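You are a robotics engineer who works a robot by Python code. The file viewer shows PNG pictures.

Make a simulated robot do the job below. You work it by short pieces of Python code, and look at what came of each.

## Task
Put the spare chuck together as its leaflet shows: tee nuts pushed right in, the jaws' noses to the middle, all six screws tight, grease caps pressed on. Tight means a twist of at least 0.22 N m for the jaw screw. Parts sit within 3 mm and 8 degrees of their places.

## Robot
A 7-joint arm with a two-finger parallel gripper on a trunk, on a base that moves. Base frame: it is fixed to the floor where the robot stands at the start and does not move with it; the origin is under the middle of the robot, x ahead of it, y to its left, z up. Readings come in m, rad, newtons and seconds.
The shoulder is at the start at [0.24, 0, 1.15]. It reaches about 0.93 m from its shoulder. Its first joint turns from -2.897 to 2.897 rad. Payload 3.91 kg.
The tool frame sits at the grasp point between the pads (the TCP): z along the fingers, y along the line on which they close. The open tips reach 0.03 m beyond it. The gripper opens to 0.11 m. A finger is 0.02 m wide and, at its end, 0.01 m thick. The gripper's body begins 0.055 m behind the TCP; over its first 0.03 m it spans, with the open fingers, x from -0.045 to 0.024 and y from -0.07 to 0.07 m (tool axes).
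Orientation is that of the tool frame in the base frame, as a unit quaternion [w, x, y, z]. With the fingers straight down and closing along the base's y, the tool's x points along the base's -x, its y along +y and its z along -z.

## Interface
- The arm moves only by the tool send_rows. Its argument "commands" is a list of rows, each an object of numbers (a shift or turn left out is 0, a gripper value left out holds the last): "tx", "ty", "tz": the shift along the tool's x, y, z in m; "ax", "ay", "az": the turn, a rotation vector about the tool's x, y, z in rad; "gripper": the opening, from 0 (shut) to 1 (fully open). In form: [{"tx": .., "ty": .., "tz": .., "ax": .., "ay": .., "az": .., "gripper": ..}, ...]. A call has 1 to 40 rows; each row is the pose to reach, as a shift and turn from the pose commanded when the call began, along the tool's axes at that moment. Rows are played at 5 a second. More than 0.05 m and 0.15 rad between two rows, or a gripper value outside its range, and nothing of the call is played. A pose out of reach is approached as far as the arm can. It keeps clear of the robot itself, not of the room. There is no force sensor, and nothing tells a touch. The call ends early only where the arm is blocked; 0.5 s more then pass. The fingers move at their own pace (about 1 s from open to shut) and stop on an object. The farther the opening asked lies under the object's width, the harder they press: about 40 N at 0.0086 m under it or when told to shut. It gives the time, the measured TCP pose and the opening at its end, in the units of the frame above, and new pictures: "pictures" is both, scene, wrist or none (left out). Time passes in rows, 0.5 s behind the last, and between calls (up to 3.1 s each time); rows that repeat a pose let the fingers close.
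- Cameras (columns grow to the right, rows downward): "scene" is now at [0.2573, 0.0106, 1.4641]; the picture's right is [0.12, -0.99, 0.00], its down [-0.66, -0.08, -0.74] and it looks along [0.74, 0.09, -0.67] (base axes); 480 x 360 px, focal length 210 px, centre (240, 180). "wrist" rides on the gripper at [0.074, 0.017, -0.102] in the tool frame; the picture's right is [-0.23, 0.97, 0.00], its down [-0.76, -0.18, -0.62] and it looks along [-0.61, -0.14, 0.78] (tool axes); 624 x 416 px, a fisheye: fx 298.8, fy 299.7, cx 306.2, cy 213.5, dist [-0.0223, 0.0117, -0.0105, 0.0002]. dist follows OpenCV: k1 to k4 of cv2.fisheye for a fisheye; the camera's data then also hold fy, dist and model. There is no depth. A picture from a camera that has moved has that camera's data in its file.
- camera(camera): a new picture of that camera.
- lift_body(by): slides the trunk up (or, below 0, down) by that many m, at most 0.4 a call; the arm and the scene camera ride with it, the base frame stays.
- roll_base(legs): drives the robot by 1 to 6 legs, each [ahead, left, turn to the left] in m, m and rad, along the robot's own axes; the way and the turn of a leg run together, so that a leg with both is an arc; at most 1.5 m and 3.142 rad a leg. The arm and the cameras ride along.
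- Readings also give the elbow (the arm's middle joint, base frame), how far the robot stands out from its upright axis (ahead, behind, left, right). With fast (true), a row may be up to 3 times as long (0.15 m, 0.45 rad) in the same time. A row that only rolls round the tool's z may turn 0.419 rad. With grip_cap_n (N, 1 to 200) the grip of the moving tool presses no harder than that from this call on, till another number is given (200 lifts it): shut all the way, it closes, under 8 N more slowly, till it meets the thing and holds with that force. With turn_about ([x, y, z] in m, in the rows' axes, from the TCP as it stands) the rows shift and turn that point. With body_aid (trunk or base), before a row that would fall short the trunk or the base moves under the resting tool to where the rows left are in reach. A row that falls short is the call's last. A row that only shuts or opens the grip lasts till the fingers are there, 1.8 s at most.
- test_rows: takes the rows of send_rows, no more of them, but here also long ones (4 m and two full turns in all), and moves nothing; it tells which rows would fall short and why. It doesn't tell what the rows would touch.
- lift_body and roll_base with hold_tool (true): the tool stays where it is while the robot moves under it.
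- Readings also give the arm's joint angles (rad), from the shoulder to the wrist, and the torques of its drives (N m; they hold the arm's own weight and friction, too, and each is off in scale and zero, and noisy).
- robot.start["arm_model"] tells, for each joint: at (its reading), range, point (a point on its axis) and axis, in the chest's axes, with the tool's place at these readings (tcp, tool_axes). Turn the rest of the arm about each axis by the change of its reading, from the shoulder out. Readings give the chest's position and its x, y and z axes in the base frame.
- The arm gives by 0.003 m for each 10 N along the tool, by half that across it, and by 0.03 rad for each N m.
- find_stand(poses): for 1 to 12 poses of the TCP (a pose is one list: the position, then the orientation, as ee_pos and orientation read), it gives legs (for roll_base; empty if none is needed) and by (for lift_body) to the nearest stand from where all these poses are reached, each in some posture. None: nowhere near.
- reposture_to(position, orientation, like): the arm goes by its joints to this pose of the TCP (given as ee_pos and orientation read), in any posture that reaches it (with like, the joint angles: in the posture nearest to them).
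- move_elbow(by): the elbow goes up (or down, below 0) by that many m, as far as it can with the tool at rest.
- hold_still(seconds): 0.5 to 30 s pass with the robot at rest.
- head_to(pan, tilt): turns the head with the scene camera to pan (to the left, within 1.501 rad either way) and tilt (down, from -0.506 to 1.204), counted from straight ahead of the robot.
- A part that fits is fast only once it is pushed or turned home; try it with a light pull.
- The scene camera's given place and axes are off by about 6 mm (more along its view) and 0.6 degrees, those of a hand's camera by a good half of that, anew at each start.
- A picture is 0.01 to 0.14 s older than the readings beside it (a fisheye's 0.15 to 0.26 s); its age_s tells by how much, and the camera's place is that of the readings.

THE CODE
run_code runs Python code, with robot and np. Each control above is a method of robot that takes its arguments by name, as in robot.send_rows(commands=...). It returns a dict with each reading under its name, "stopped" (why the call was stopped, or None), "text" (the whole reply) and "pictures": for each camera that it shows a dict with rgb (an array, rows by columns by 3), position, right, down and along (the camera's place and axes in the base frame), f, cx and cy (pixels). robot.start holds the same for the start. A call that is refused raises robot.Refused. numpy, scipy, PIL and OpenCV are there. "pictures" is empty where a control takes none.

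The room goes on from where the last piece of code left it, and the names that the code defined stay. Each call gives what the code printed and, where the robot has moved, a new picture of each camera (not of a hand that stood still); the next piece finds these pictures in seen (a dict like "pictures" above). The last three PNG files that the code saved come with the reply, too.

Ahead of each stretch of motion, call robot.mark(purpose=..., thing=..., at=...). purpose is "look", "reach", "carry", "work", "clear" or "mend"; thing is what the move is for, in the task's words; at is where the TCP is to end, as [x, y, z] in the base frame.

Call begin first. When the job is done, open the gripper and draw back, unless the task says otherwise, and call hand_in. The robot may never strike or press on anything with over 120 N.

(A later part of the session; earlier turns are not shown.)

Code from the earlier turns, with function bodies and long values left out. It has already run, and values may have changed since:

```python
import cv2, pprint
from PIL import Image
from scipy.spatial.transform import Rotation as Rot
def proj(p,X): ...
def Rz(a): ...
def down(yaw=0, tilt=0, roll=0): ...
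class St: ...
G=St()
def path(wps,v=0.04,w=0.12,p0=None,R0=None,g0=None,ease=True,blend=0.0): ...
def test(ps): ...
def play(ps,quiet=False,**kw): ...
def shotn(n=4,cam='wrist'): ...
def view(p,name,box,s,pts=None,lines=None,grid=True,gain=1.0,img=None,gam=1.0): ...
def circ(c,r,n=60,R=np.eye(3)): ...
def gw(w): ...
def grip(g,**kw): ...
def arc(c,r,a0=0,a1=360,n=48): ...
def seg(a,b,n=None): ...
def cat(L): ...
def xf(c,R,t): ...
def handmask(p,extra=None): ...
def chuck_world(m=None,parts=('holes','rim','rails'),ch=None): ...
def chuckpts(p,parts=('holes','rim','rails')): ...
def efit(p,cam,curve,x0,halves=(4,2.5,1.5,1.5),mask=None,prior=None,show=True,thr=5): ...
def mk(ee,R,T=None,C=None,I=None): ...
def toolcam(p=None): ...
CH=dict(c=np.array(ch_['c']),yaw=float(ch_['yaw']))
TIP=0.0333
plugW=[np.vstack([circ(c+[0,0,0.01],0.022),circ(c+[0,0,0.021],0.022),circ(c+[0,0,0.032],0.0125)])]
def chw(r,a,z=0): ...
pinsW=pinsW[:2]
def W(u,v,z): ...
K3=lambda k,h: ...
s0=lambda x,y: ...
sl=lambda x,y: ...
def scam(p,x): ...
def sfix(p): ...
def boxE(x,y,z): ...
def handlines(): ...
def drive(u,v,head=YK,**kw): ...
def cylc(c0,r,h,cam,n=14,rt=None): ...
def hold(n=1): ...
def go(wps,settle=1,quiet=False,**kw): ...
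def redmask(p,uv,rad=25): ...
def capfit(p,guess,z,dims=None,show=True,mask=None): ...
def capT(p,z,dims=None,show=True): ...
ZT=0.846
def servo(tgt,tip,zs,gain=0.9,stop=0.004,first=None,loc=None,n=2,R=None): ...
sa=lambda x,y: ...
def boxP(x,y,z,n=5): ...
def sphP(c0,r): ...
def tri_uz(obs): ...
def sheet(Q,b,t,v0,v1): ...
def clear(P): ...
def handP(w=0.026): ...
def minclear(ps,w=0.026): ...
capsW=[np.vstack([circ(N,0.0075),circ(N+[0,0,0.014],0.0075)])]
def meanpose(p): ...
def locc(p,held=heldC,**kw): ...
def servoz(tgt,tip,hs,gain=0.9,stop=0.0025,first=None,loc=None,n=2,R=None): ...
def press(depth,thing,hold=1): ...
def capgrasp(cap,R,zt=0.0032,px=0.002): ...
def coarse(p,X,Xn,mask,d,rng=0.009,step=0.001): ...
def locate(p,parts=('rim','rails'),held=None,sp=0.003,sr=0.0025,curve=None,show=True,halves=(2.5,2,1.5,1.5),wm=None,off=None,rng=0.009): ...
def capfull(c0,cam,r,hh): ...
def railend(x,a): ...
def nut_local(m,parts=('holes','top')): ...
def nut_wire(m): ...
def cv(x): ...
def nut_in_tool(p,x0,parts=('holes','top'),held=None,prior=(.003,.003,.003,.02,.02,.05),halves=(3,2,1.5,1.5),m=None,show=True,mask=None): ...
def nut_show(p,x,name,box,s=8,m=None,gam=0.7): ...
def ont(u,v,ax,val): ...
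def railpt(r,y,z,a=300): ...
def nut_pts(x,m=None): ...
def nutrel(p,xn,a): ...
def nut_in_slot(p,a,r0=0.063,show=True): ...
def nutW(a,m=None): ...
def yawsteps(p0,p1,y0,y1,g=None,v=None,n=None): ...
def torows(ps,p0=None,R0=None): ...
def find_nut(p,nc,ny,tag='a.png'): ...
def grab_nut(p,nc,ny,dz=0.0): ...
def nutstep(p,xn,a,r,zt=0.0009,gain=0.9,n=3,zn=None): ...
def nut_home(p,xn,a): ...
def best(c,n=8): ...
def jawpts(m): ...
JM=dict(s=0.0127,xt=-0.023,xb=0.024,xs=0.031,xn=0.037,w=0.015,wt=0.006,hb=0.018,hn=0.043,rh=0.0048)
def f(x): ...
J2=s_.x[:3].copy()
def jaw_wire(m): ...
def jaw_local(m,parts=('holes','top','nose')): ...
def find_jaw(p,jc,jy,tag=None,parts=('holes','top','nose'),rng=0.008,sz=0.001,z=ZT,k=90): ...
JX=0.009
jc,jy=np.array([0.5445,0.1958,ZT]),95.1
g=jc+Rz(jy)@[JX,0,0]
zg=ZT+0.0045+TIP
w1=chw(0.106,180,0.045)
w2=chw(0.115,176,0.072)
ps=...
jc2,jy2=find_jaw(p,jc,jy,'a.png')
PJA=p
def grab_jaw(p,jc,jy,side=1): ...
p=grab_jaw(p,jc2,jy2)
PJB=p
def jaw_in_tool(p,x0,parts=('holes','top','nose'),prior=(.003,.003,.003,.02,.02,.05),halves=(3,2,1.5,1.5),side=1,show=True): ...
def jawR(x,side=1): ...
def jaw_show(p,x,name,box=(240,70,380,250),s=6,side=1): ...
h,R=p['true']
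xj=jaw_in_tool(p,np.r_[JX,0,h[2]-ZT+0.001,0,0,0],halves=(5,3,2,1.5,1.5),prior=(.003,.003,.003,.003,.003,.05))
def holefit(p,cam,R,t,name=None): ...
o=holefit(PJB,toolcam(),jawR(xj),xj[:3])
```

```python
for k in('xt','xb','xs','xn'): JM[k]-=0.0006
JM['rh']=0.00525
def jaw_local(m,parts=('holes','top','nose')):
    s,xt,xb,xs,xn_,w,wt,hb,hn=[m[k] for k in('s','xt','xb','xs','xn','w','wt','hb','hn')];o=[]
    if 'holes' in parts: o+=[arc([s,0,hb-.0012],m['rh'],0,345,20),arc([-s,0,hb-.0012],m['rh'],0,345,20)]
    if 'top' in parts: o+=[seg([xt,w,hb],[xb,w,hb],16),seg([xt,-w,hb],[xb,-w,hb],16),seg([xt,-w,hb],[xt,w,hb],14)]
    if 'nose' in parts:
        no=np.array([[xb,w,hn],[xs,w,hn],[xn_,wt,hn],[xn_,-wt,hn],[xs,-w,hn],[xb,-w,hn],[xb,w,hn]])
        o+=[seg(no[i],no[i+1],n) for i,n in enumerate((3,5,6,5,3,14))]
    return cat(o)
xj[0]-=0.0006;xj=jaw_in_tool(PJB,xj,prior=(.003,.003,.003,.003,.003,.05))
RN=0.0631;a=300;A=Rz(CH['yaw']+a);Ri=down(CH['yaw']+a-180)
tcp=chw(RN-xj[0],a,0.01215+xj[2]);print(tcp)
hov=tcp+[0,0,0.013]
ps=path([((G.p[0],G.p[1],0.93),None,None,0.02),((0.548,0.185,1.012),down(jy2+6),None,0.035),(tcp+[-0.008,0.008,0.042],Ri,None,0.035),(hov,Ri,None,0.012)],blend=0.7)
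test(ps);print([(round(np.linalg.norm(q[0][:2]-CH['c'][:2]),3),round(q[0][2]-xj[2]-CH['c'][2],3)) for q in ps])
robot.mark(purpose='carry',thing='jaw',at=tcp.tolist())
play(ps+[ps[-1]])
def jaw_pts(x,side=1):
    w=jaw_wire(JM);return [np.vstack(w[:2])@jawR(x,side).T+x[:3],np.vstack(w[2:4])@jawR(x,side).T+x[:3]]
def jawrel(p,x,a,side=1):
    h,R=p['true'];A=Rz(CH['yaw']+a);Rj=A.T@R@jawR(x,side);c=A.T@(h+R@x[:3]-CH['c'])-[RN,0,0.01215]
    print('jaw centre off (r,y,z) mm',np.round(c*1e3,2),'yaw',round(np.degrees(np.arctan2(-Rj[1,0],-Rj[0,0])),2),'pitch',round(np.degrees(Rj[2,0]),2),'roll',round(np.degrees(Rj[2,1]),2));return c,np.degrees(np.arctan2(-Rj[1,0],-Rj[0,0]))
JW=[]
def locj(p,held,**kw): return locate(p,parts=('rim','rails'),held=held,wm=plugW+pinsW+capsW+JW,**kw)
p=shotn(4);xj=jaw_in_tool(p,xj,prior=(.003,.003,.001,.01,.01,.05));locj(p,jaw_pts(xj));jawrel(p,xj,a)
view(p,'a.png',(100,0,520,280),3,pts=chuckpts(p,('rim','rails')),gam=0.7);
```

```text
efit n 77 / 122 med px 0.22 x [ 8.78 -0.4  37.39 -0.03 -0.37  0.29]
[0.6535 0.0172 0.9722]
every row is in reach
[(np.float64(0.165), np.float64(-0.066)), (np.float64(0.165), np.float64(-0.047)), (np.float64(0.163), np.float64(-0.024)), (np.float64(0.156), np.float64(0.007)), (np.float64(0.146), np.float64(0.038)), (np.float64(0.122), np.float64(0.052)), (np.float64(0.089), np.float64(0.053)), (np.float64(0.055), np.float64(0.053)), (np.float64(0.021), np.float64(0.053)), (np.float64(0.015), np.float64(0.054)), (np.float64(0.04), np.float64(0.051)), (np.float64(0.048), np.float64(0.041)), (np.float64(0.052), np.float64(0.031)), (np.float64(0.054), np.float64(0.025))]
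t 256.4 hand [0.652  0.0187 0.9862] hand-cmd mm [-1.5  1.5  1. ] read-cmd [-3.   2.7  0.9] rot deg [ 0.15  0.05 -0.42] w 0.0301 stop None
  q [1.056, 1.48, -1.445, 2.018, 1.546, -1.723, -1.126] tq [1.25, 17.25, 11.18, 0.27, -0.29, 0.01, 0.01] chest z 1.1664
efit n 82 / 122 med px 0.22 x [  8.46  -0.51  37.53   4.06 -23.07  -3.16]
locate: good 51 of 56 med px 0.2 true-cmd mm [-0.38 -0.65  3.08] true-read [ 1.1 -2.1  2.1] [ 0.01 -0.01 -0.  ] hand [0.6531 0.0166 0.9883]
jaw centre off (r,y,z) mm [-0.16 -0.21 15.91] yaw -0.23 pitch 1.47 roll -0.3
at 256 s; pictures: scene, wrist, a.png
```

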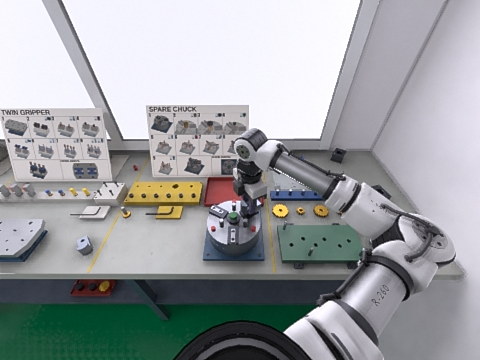

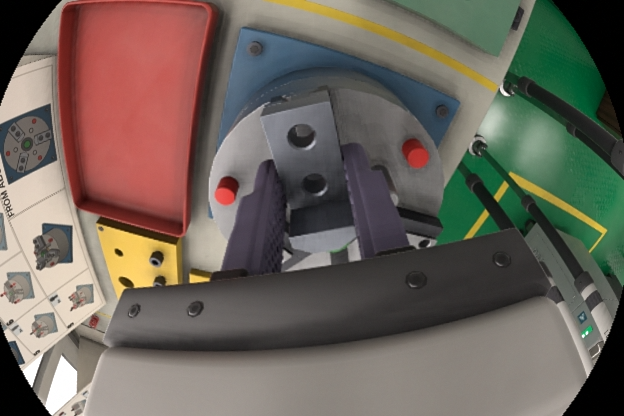

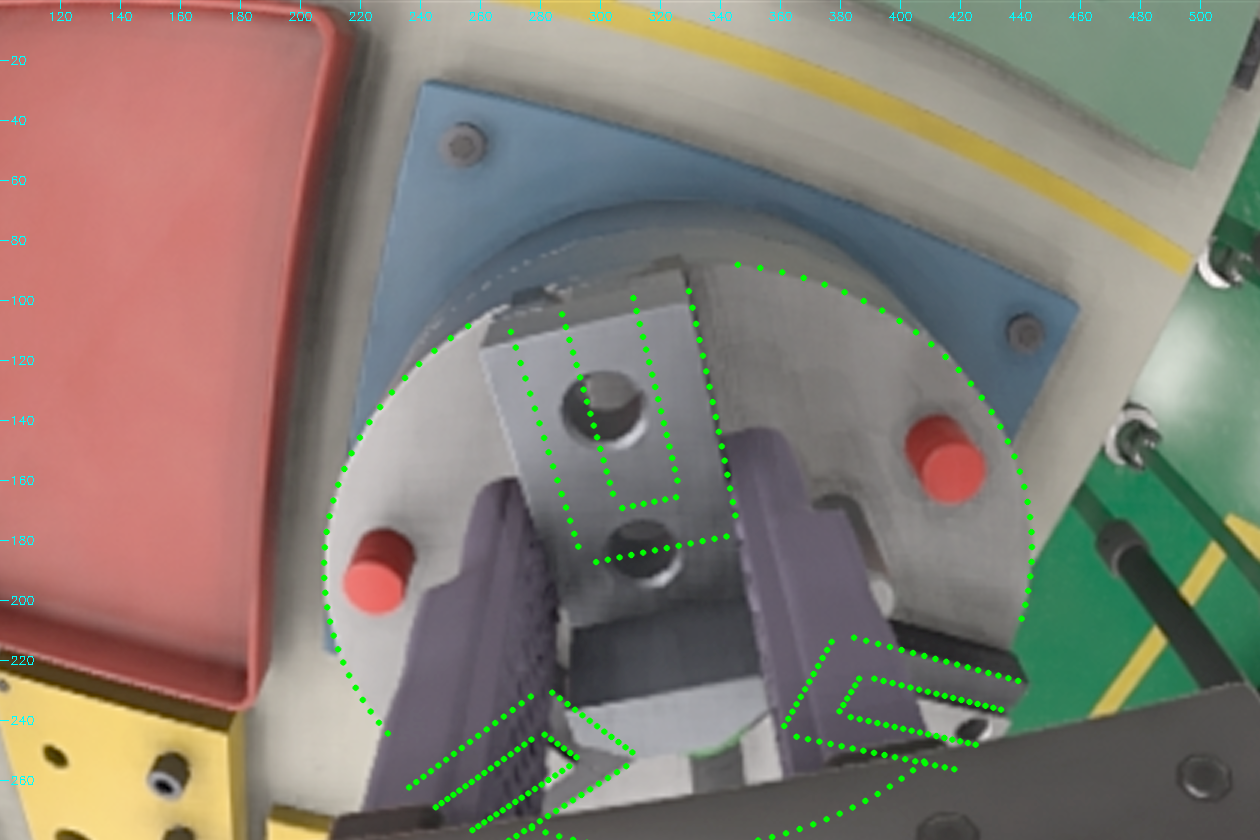

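```python
PJC=p
loc=[q for q in G.pics if 'score' in q and q['id']>=112 and q['id']<=137 and np.linalg.norm(q['true'][0][:2]-CH['c'][:2])<0.15]
print([q['id'] for q in loc])
CAPS={}
for ang in(0,120,240):
    res=[]
    for q in loc:
        c=chw(0.0708,ang,0.0135);uv=proj(q,c)
        if not(20<uv[1]<230 and 30<uv[0]<590): continue
        az=np.degrees(np.arctan2(*(q['position']-c)[1::-1]))
        cv=lambda x:arc(c+[x[0],x[1],0],x[2],0,350,36)
        x=efit(q,q,cv,[0,0,0.0068],halves=(3,2,1.5),mask=handmask(q),prior=[.002,.002,.001],show=False);res.append(x)
    print(ang,np.round(np.array(res)*1e3,2).tolist());CAPS[ang]=np.median(res,0)
print(CAPS)
```

```text
[112, 113, 114, 115, 116, 117, 122, 123, 124, 125, 126, 127, 133, 134, 135, 136, 137]
0 [[0.06, 0.07, 6.81], [0.02, 0.18, 6.82], [-0.07, 0.15, 6.87], [0.0, 0.16, 6.9], [0.15, -0.15, 6.88], [0.11, -0.11, 6.89], [0.18, -0.21, 6.84]]
120 [[-0.26, -0.39, 6.87], [-0.3, -0.35, 6.88], [0.28, 0.09, 6.75], [0.3, 0.16, 6.7], [-0.09, 0.23, 6.96], [-0.02, -0.08, 6.8], [0.05, 0.15, 6.88]]
240 [[-0.48, -0.07, 6.94], [-0.59, 0.21, 6.94], [0.11, 0.07, 6.86], [-0.0, 0.3, 6.88], [0.08, 0.07, 6.95], [0.19, 0.2, 6.88], [0.04, -0.02, 6.92], [0.75, -0.34, 6.94]]
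{0: array([0.0001, 0.0001, 0.0069]), 120: array([-0.    ,  0.0001,  0.0069]), 240: array([0.0001, 0.0001, 0.0069])}
at 256 s; pictures: none, as the robot has not moved
```

```python
def hullmask(cam,Ps,k=7):
    m=np.zeros((416,624),np.uint8)
    for P in Ps:
        uv=proj(cam,P)
        if np.abs(uv).max()<3000: cv2.fillConvexPoly(m,cv2.convexHull(uv.astype(np.int32)),1)
    return cv2.dilate(m,np.ones((k,k),np.uint8))
def keep(cam,C,m):
    iu=np.clip(proj(cam,C[0]).round().astype(int),0,[623,415]);ok=m[iu[:,1],iu[:,0]]==0;return C[0][ok],C[1][ok]
JAWS={};SCW=[]
def jaw_world(a): 
    c,y=JAWS[a];w=jaw_wire(JM);return [np.vstack(w[:2])@Rz(y).T+c,np.vstack(w[2:4])@Rz(y).T+c]
def locj(p,held=None,off=None,show=True,**kw):
    if 'true' in p and 'score' in p: cam=mk(*p['true'])
    else: cam=mk(p['rd'][0]+(0 if off is None else off),p['rd'][1])
    JWs=[P for a_ in JAWS for P in jaw_world(a_)]+SCW
    C=[keep(cam,chuck_world(parts=('rim','rails')),hullmask(cam,plugW+pinsW+capsW+JWs,9))]
    caps=cat([arc(chw(0.0708,an,0.0135),0.00688,0,345,24) for an in(0,120,240)]);C.append(keep(cam,caps,hullmask(cam,plugW+pinsW+JWs,7)))
    return locate(p,held=held,curve=cat(C),off=off,show=show,**kw)
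xj=jaw_in_tool(p,np.r_[xj[:2],0.0374,0,0,0],prior=(.003,.003,.0003,.002,.002,.05))
locj(p,jaw_pts(xj));locj(p,jaw_pts(xj));c,yw=jawrel(p,xj,a);OFF=p['true'][0]-p['rd'][0]
def jawstep(p,xj,a,z,side=1,gain=0.9,n=3,dyaw=True):
    c,yw=jawrel(p,xj,a,side);A=Rz(CH['yaw']+a)
    d=A@np.array([-gain*c[0],-gain*c[1],z-c[2]]);k=max(1,int(np.ceil(abs(d[2])/0.004)));p0=G.p.copy();R1=Rz(-yw*0.8 if abs(yw)>0.4 and dyaw else 0)@G.R
    rr=play([(p0+np.r_[d[:2],d[2]*min(1,(i+1)/k)],R1,G.g) for i in range(k+1)],quiet=True)
    p=shotn(n);xj=jaw_in_tool(p,xj,prior=(.003,.003,.0003,.002,.002,.05),side=side,show=False);locj(p,jaw_pts(xj,side),off=OFF)
    print('lag (r,y,z)',np.round(A.T@(p['true'][0]-G.p)*1e3,2),'tq',rr['joint torques'],rr['stopped']);p['c'],p['yw']=jawrel(p,xj,a,side)
    return p,xj
p,xj=jawstep(p,xj,a,0.0055)
view(p,'a.png',(180,50,480,270),4,pts=chuckpts(p,('rim','rails')),gam=0.7);
```

```text
efit n 87 / 122 med px 0.31 x [ 9.13 -0.49 37.19  0.26 -0.33 -1.9 ]
locate: good 77 of 90 med px 0.21 true-cmd mm [-0.34 -0.69  3.25] true-read [ 1.2 -2.1  2.2] [ 0.01 -0.01 -0.01] hand [0.6531 0.0165 0.9884]
locate: good 78 of 91 med px 0.21 true-cmd mm [-0.33 -0.69  3.27] true-read [ 1.2 -2.1  2.3] [ 0.01 -0.01 -0.  ] hand [0.6531 0.0165 0.9885]
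jaw centre off (r,y,z) mm [ 0.57 -0.23 16.45] yaw -0.31 pitch 0.17 roll -0.09
jaw centre off (r,y,z) mm [ 0.57 -0.23 16.45] yaw -0.31 pitch 0.17 roll -0.09
locate: good 70 of 82 med px 0.25 true-cmd mm [ 0.19 -0.9   1.03] true-read [ 1.4 -0.8 -3.4] [ 0.   -0.   -0.02] hand [0.6535 0.0168 0.9753]
lag (r,y,z) [ 0.81 -0.44  1.03] tq [2.13, 16.14, 8.11, -0.26, -0.43, -0.24, 0.07] None
jaw centre off (r,y,z) mm [0.85 0.22 3.63] yaw -0.19 pitch -0.1 roll -0.13
at 257 s; pictures: scene, wrist, a.png
```

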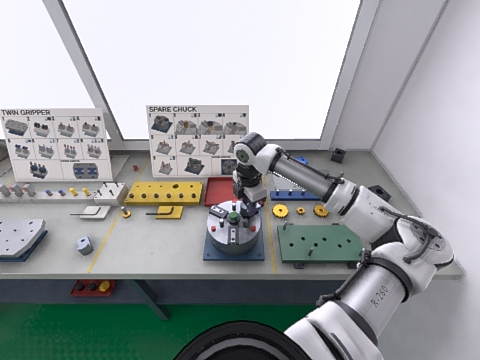

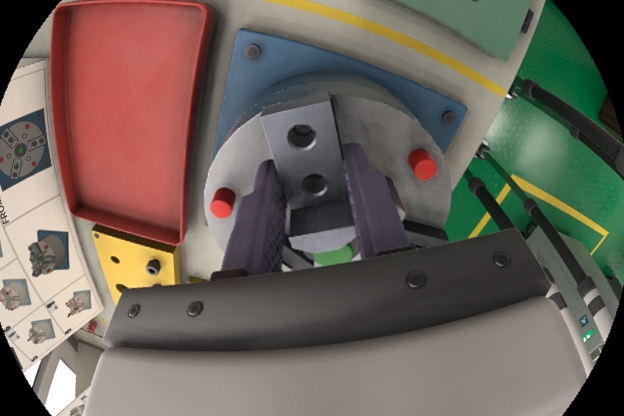

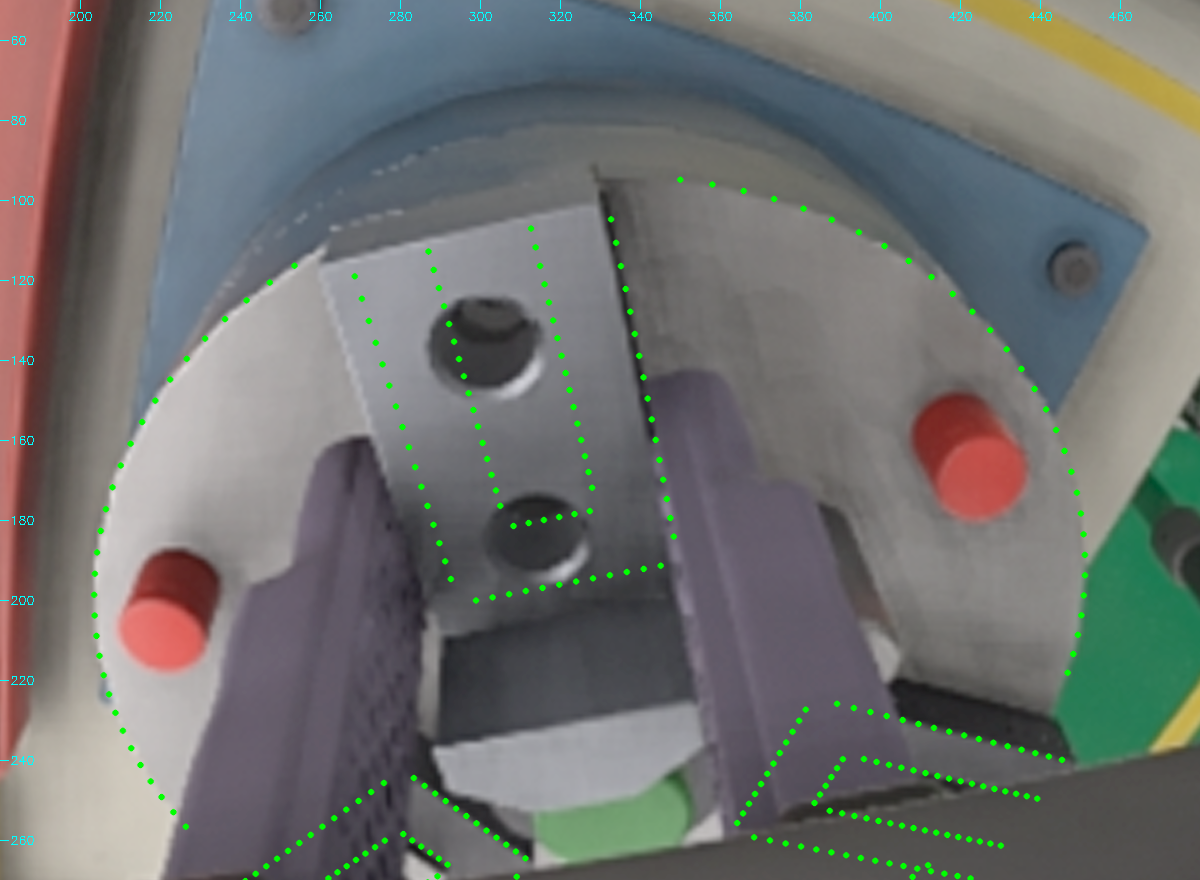

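```python
print(G.last['text'])
p=shotn(3);locj(p,jaw_pts(xj));jawrel(p,xj,a);print(p['rd'][0],G.p)
r=robot.camera(camera='wrist');print(r['text'][:600])
view(p,'a.png',(240,80,380,220),8,gam=0.6);
```

```text
time: 257.4
ee_pos: [0.6502, 0.0192, 0.9774]
orientation: [-0.001, 0.907, -0.421, 0.001]
grip_width: 0.0301
joint angles: [1.059, 1.466, -1.463, 2.028, 1.522, -1.712, -1.124]
joint torques: [2.13, 16.14, 8.11, -0.26, -0.43, -0.24, 0.07]
elbow: [0.4706, -0.2922, 1.1308]
joints allow a turn about the tool's z of: [4.189, -1.745]
trunk travel left (down, up): [-0.681, 0.001]
robot x, y, heading: [-0.0217, -0.0865, 0.188]
stands out: [0.74, 0.34, 0.34, 0.367]
chest position: [0.1144, -0.0608, 1.1667]
chest axes: [[0.9819, 0.1893, 0.0003], [-0.1893, 0.9819, -0.0001], [-0.0003, 0.0001, 1.0]]
head pan, tilt: [0.0, 0.757]
locate: good 72 of 82 med px 0.21 true-cmd mm [ 0.2  -0.9   1.03] true-read [ 2.6 -3.  -1.2] [ 0.   -0.   -0.01] hand [0.6535 0.0168 0.9753]
jaw centre off (r,y,z) mm [0.86 0.23 3.63] yaw -0.18 pitch -0.1 roll -0.13
[0.6509 0.0198 0.9764] [0.6533 0.0177 0.9742]
taken
at 257 s; pictures: a.png
```

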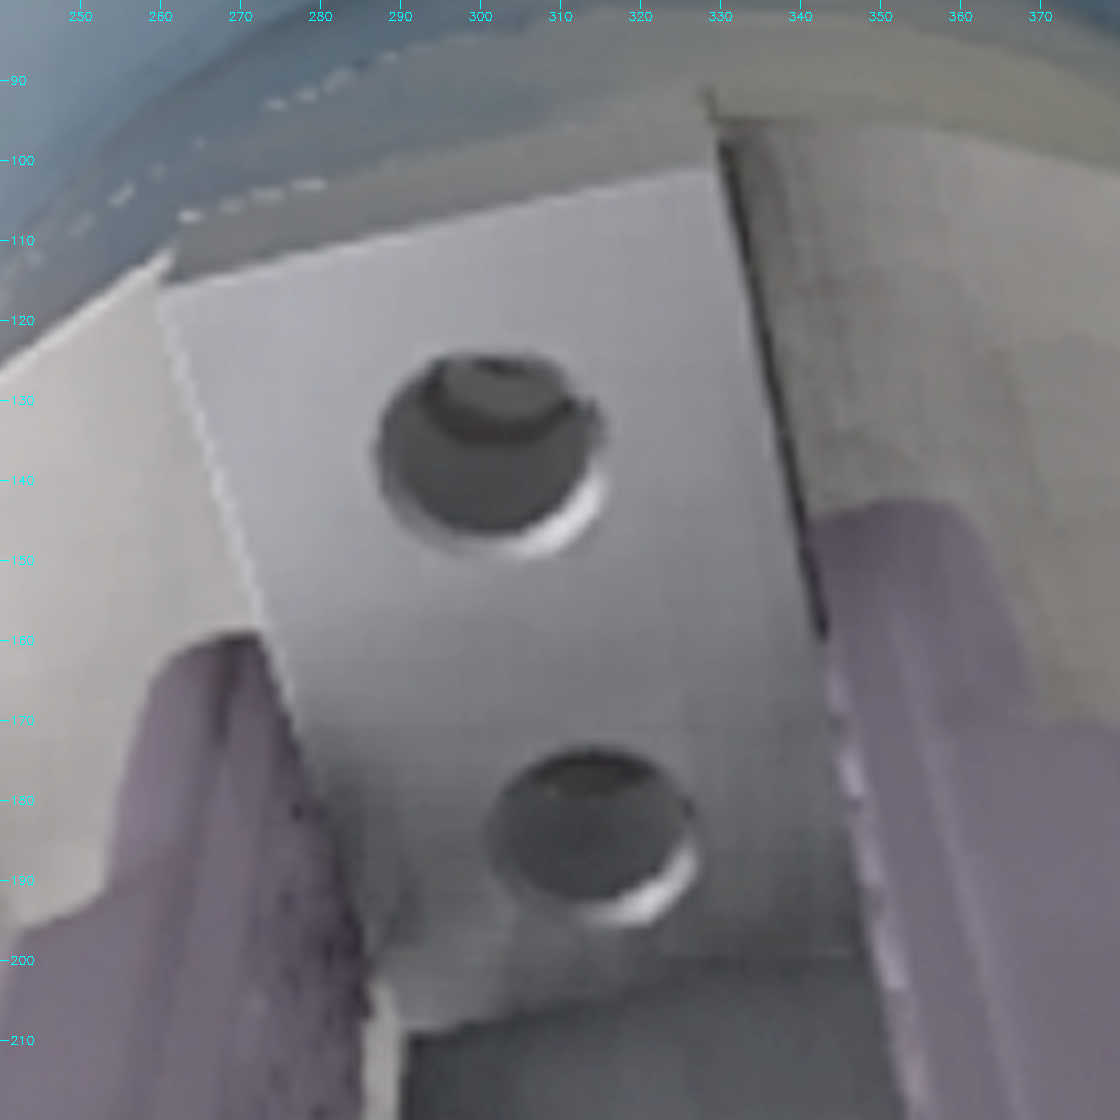

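```python
h,R=p['true'];Rj=R@jawR(xj);cj=h+R@xj[:3]
L=[proj(p,circ(np.array([-0.0127,0,z]),0.00525)@Rj.T+cj) for z in(0.0035,0.0159)]
view(p,'a.png',(280,115,325,160),24,gam=0.5,lines=L+[proj(p,circ(chw(RN+0.0127,a,0.0146),0.00457))]);
view(p,'b.png',(280,115,325,160),24,gam=0.5);
```

```text
at 257 s; pictures: a.png, b.png
```

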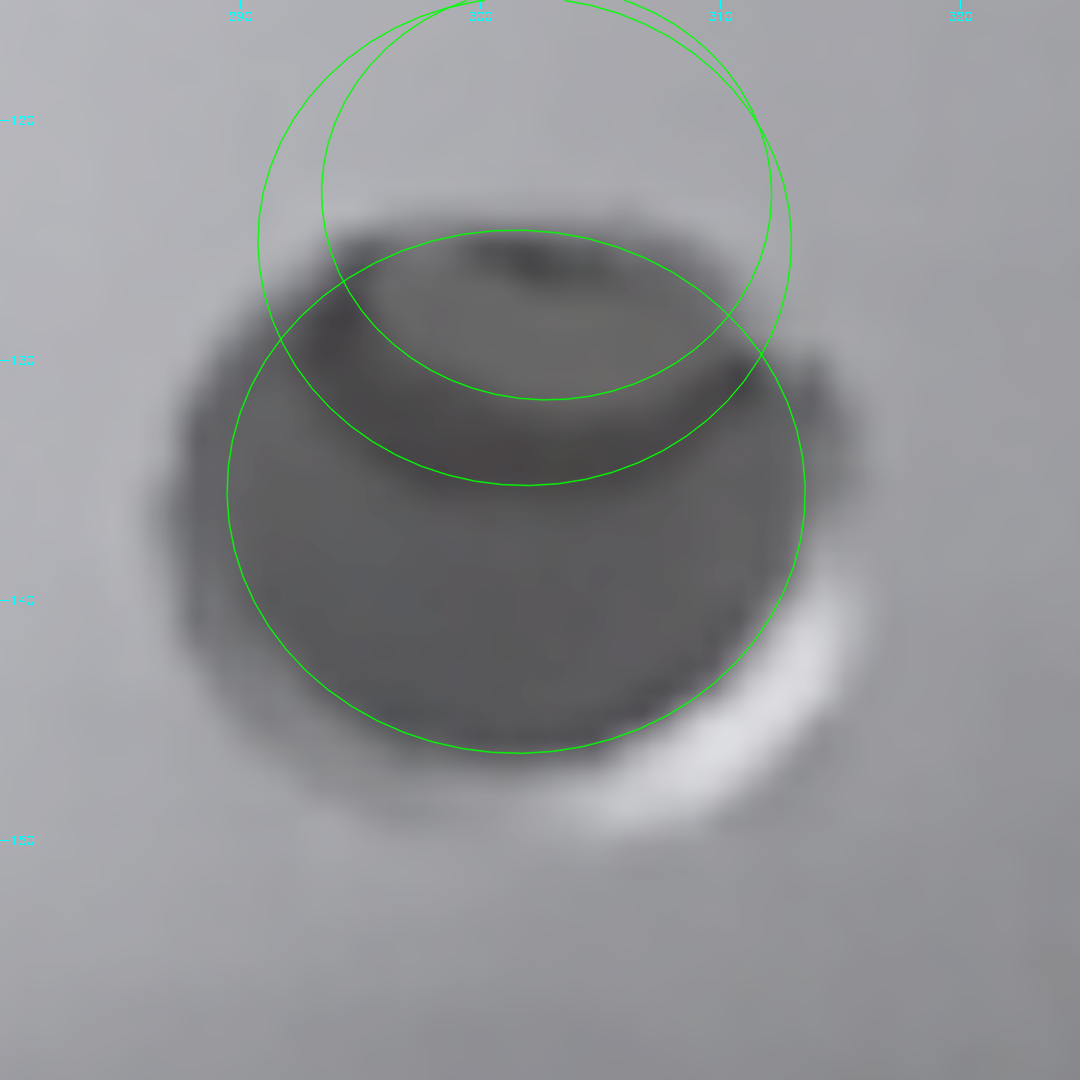

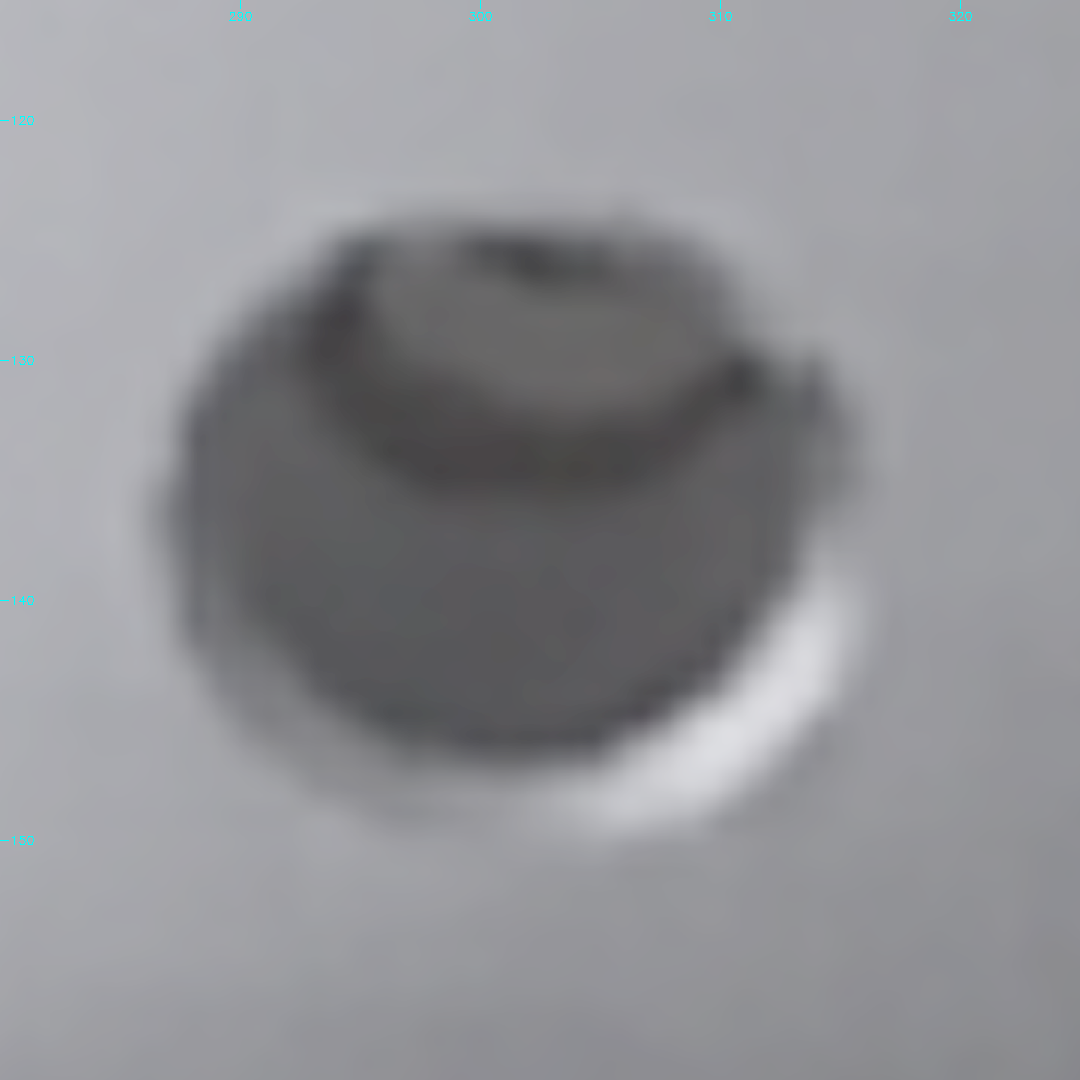

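```python
p,xj=jawstep(p,xj,a,-0.0006,gain=1.0)
print(p['rd'][0]-G.p,np.array(G.last['ee_pos'])-G.p)
def holeview(p,xj,a,name):
    h,R=p['true'];Rj=R@jawR(xj);cj=h+R@xj[:3]
    L=[proj(p,circ(np.array([-0.0127,0,z]),0.00525)@Rj.T+cj) for z in(0.0035,0.0159)];u,v=L[1].mean(0).round()
    Image.fromarray(np.hstack([view(p,None,(u-22,v-25,u+23,v+20),16,gam=0.5,lines=L+[proj(p,circ(chw(RN+0.0127,a,0.0146),0.00457))]),view(p,None,(u-22,v-25,u+23,v+20),16,gam=0.5)])).save(name)
holeview(p,xj,a,'a.png')
```

```text
jaw centre off (r,y,z) mm [0.86 0.23 3.63] yaw -0.18 pitch -0.1 roll -0.13
locate: good 70 of 82 med px 0.2 true-cmd mm [ 0.74 -1.58  5.04] true-read [ 1.9 -2.1 -2.8] [ 0.01 -0.02  0.01] hand [0.6533 0.0167 0.9751]
lag (r,y,z) [ 1.68 -0.46  5.04] tq [0.21, 13.29, 5.07, -0.31, 0.04, -0.14, 0.07] None
jaw centre off (r,y,z) mm [0.89 0.05 3.41] yaw -0.18 pitch -0.15 roll -0.26
[-0.0024  0.0027  0.0056] [-0.0025  0.0009  0.0074]
at 258 s; pictures: scene, wrist, a.png
```

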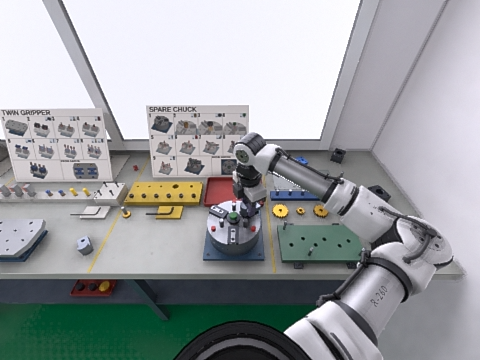

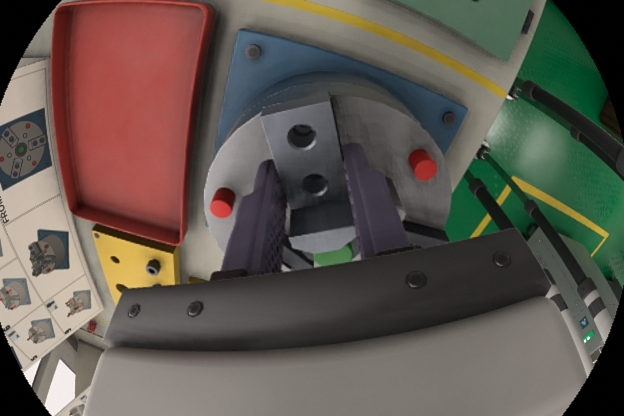

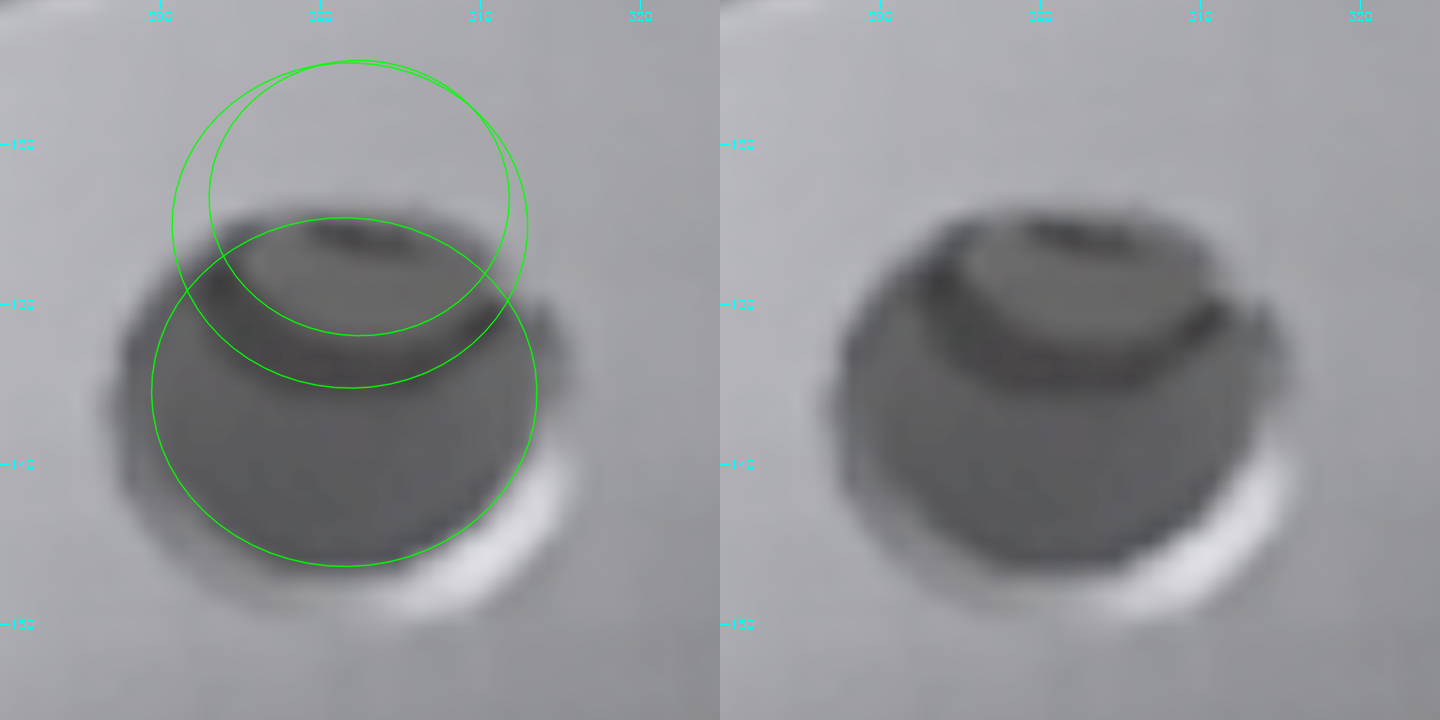

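```python
er=A[:,0];et=A[:,1];p0=G.p.copy()
robot.mark(purpose='work',thing='jaw',at=tcp.tolist())
q=p0+[0,0,0.0042]
play([(q,G.R,G.g),(q-er*0.0016,G.R,G.g),(q-er*0.0016+[0,0,-0.001],G.R,G.g)])
p=shotn(3);xj=jaw_in_tool(p,xj,prior=(.003,.003,.0003,.002,.002,.05),show=False);locj(p,jaw_pts(xj),off=OFF*[1,1,0]);jawrel(p,xj,a);holeview(p,xj,a,'a.png')
```

```text
t 258.8 hand [0.6503 0.021  0.9756] hand-cmd mm [-1.2  1.6  2.4] read-cmd [-1.3 -0.2  4.2] rot deg [-0.1  -0.17 -0.29] w 0.0301 stop None
  q [1.058, 1.466, -1.461, 2.028, 1.522, -1.716, -1.121] tq [-0.2, 15.1, 8.62, -0.06, 0.14, 0.37, 0.05] chest z 1.1671
locate: good 69 of 82 med px 0.19 true-cmd mm [ 1.87 -2.72  1.85] true-read [ 1.9 -2.2 -0.5] [ 0.01 -0.02  0.01] hand [0.6534 0.0167 0.9751]
jaw centre off (r,y,z) mm [0.88 0.11 3.42] yaw -0.18 pitch -0.11 roll -0.13
at 259 s; pictures: scene, wrist, a.png
```

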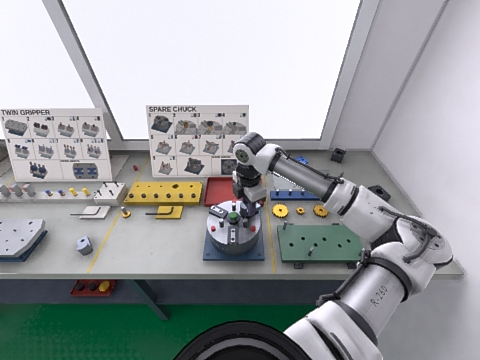

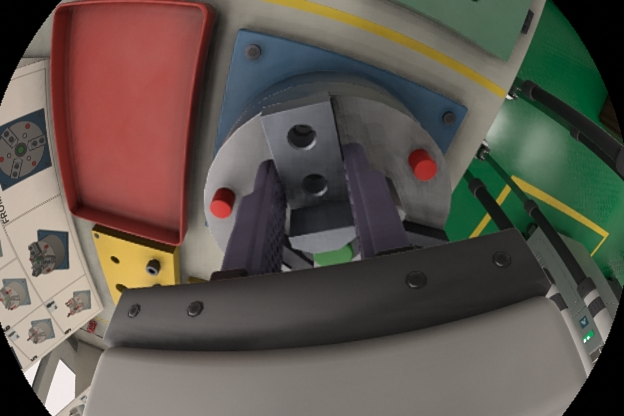

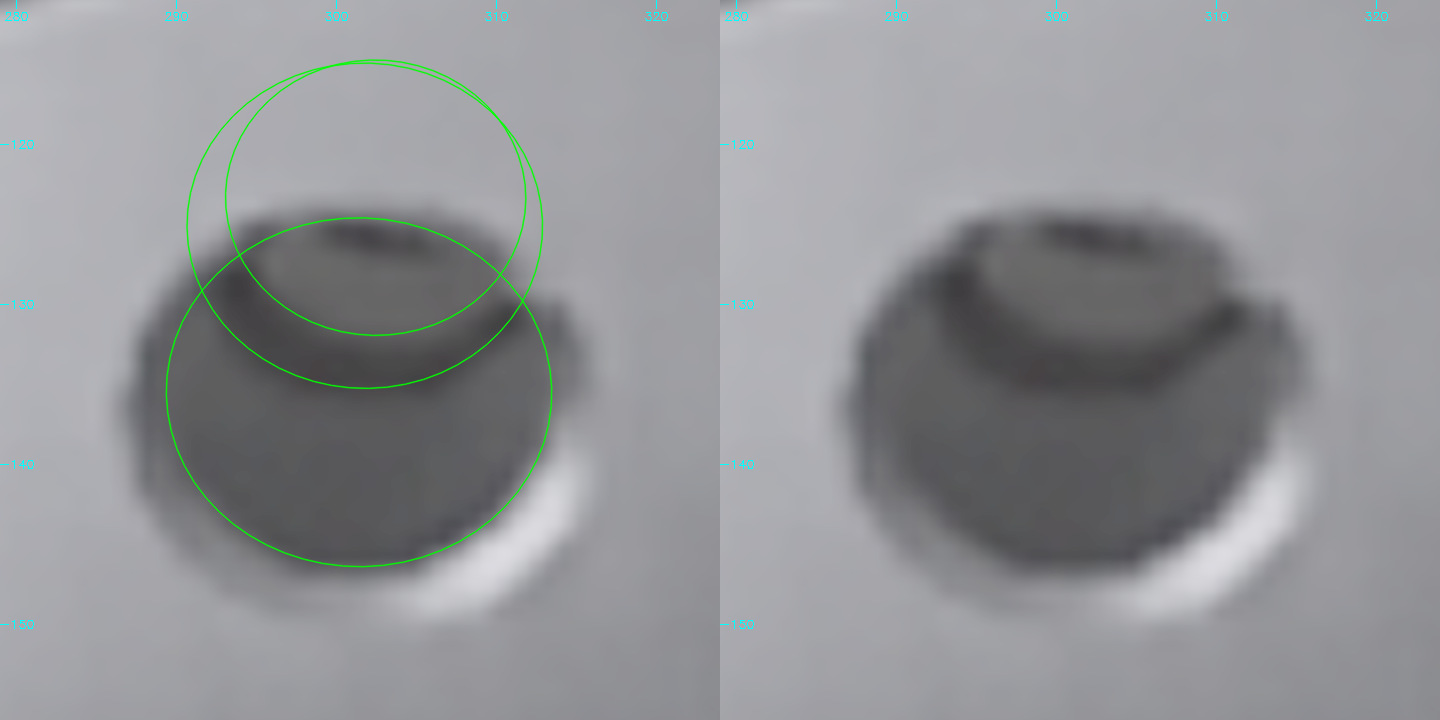

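```python
q=G.p+[0,0,0.0028]
play([(q,G.R,G.g),(q-er*0.0012,G.R,G.g),(q-er*0.0012,G.R,G.g)])
p=shotn(3);xj=jaw_in_tool(p,xj,prior=(.003,.003,.0003,.002,.002,.05),show=False);locj(p,jaw_pts(xj),off=OFF*[1,1,0]);jawrel(p,xj,a);holeview(p,xj,a,'a.png')
```

```text
t 259.6 hand [0.6485 0.0207 0.9752] hand-cmd mm [-2.3  0.3 -0.8] read-cmd [-2.2  0.   0.8] rot deg [ 0.06 -0.07 -0.36] w 0.0301 stop None
  q [1.059, 1.463, -1.463, 2.033, 1.522, -1.714, -1.117] tq [0.47, 17.87, 11.34, 0.14, -0.25, -0.02, 0.04] chest z 1.1671
locate: good 74 of 85 med px 0.2 true-cmd mm [ 1.27 -2.36 -3.26] true-read [ 2.3 -0.5 -2.5] [ 0.01 -0.01  0.02] hand [0.652  0.018  0.9728]
jaw centre off (r,y,z) mm [-1.14 -0.14  1.05] yaw -0.25 pitch 0.09 roll -0.15
at 260 s; pictures: scene, wrist, a.png
```

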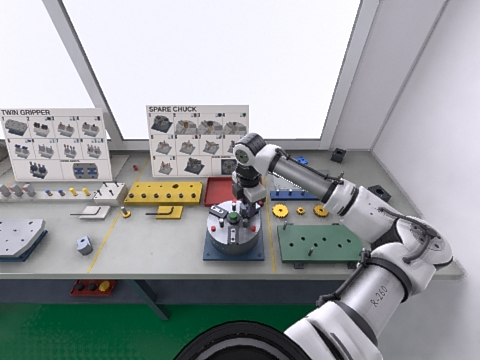

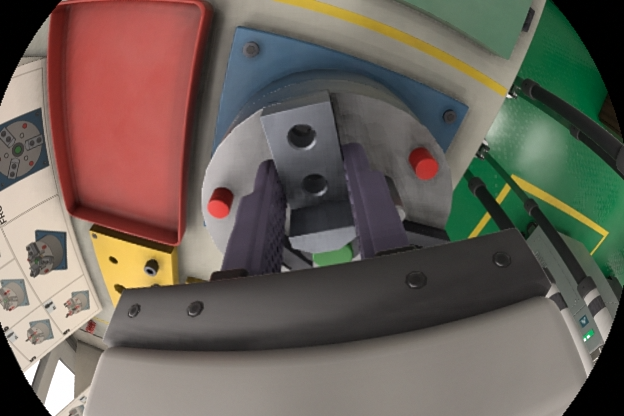

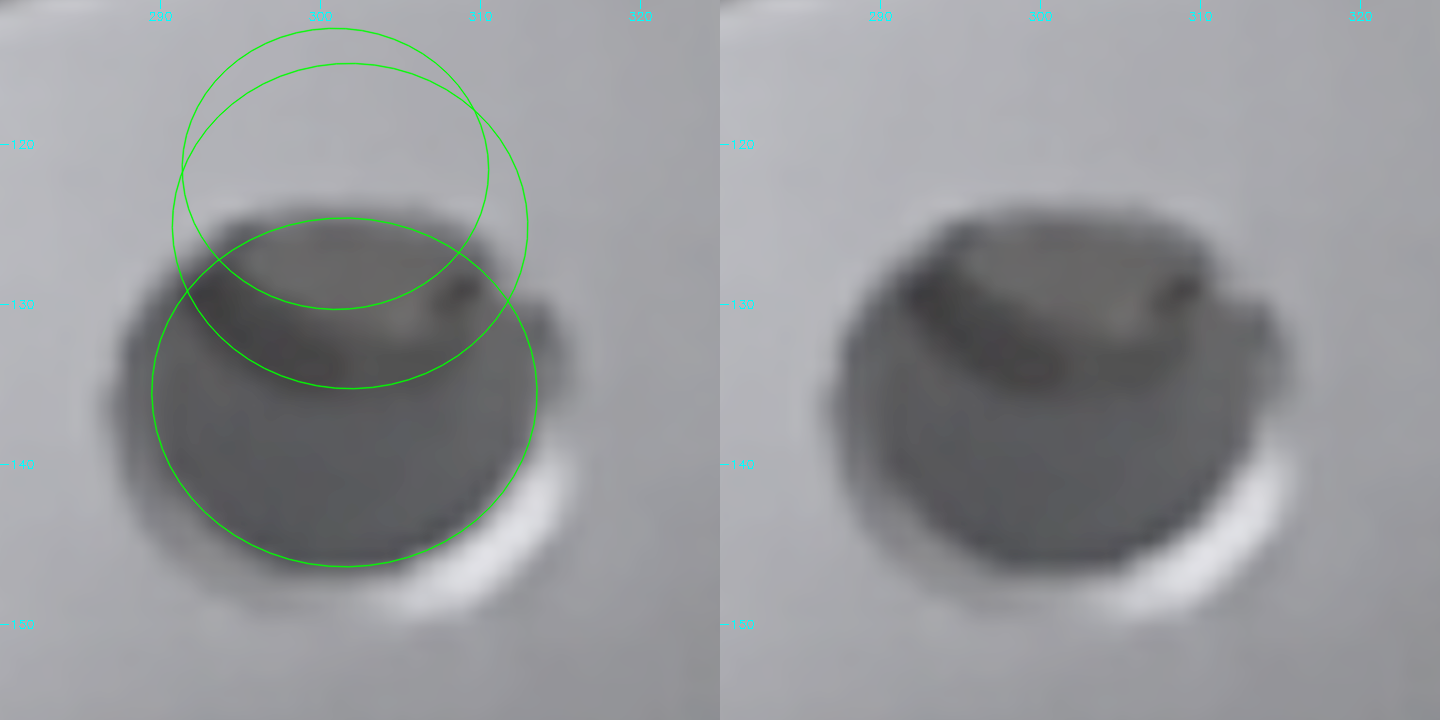

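```python
q=G.p+er*0.0013
play([(q+[0,0,-0.001],G.R,G.g),(q+[0,0,-0.0042],G.R,G.g),(q+[0,0,-0.0042],G.R,G.g)])
p=shotn(3);xj=jaw_in_tool(p,xj,prior=(.003,.003,.0003,.002,.002,.05),show=False);locj(p,jaw_pts(xj),off=OFF*[1,1,0]);c,yw=jawrel(p,xj,a);holeview(p,xj,a,'a.png')
```

```text
t 260.3 hand [0.6507 0.0199 0.9739] hand-cmd mm [-0.9  0.5  2.1] read-cmd [-2.2  0.8  2. ] rot deg [-0.07 -0.03 -0.42] w 0.0301 stop None
  q [1.058, 1.459, -1.468, 2.026, 1.517, -1.714, -1.121] tq [-0.34, 16.2, 9.17, 0.09, -0.33, 0.36, 0.05] chest z 1.1674
locate: good 70 of 83 med px 0.2 true-cmd mm [ 0.97 -2.32  0.7 ] true-read [ 0.7 -0.7 -1.4] [ 0.02 -0.02  0.02] hand [0.6526 0.0171 0.9725]
jaw centre off (r,y,z) mm [-0.01 -0.38  0.8 ] yaw -0.22 pitch 0.04 roll -0.05
at 260 s; pictures: scene, wrist, a.png
```

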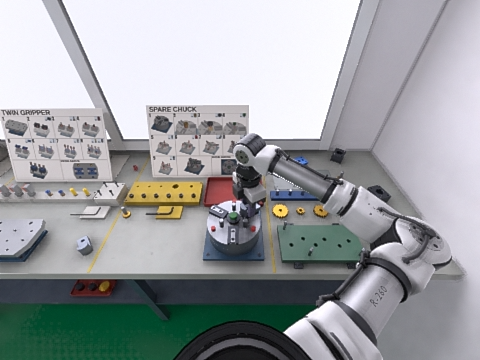

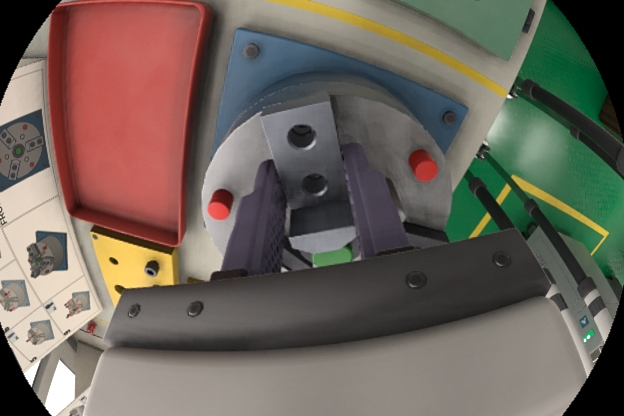

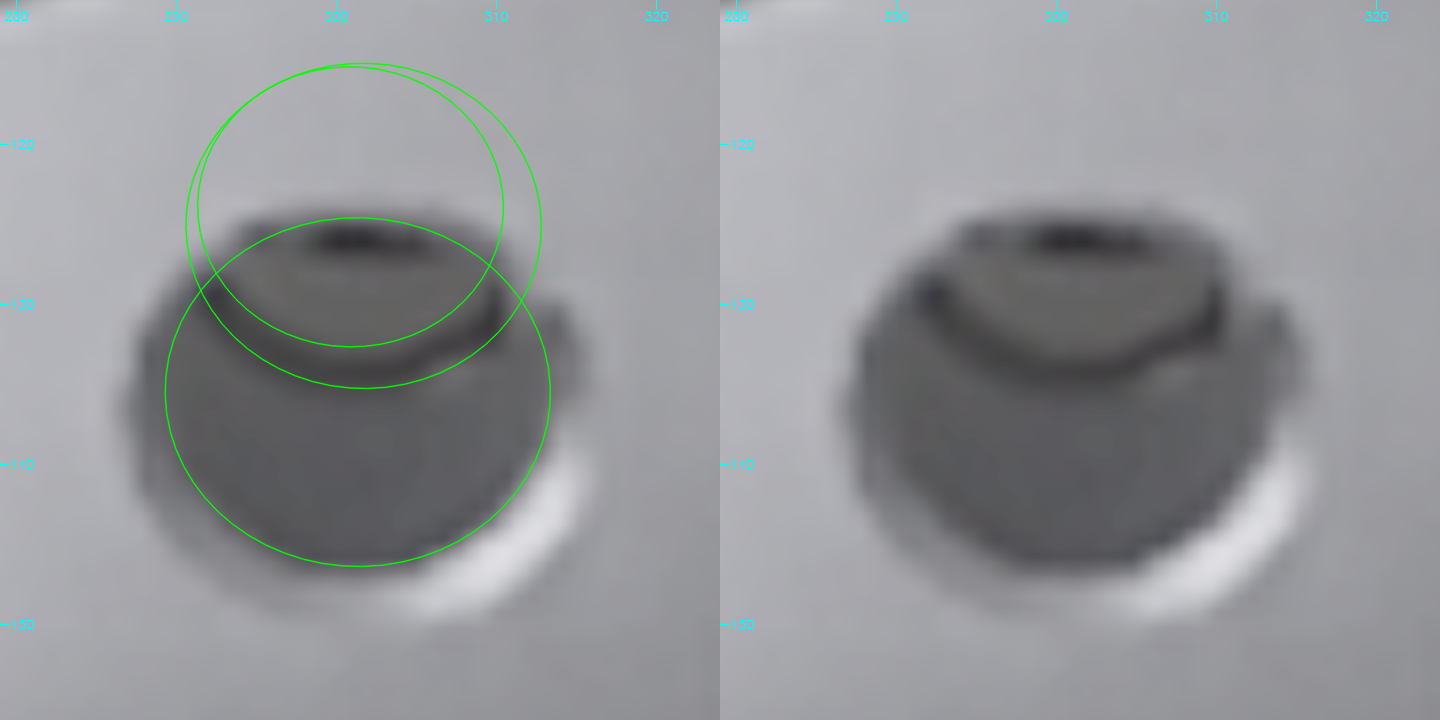

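```python
JAWS[300]=(chw(RN,300,0.0125),CH['yaw']+120)
j3c=W(0.538,-0.644,0.86)
L=[]
for q in G.pics:
    if q['cam']=='scene':
        uv=proj(q,j3c)
        if 10<uv[0]<470 and 10<uv[1]<350: L.append((round(np.linalg.norm(j3c-q['position']),3),q['id'],uv.round()))
print(L)
ims=[]
for i in [t[1] for t in sorted(L,key=lambda t:t[0])[:4]]+[99,100]:
    q=G.pics[i];u,v=proj(q,j3c).round();k=25 if q['cam']=='scene' else 40;ims.append(view(q,None,(u-k,v-k,u+k,v+k),250/k,gam=0.8))
while len(ims)<6: ims.append(ims[-1]*0)
Image.fromarray(np.vstack([np.hstack(ims[:3]),np.hstack(ims[3:6])])).save('a.png')
```

```text
[(np.float64(0.898), 1, array([433., 256.])), (np.float64(0.899), 20, array([432., 255.])), (np.float64(0.699), 94, array([371., 272.])), (np.float64(0.7), 108, array([371., 273.])), (np.float64(0.86), 128, array([432., 246.])), (np.float64(0.884), 138, array([425., 252.]))]
at 260 s; pictures: a.png
```

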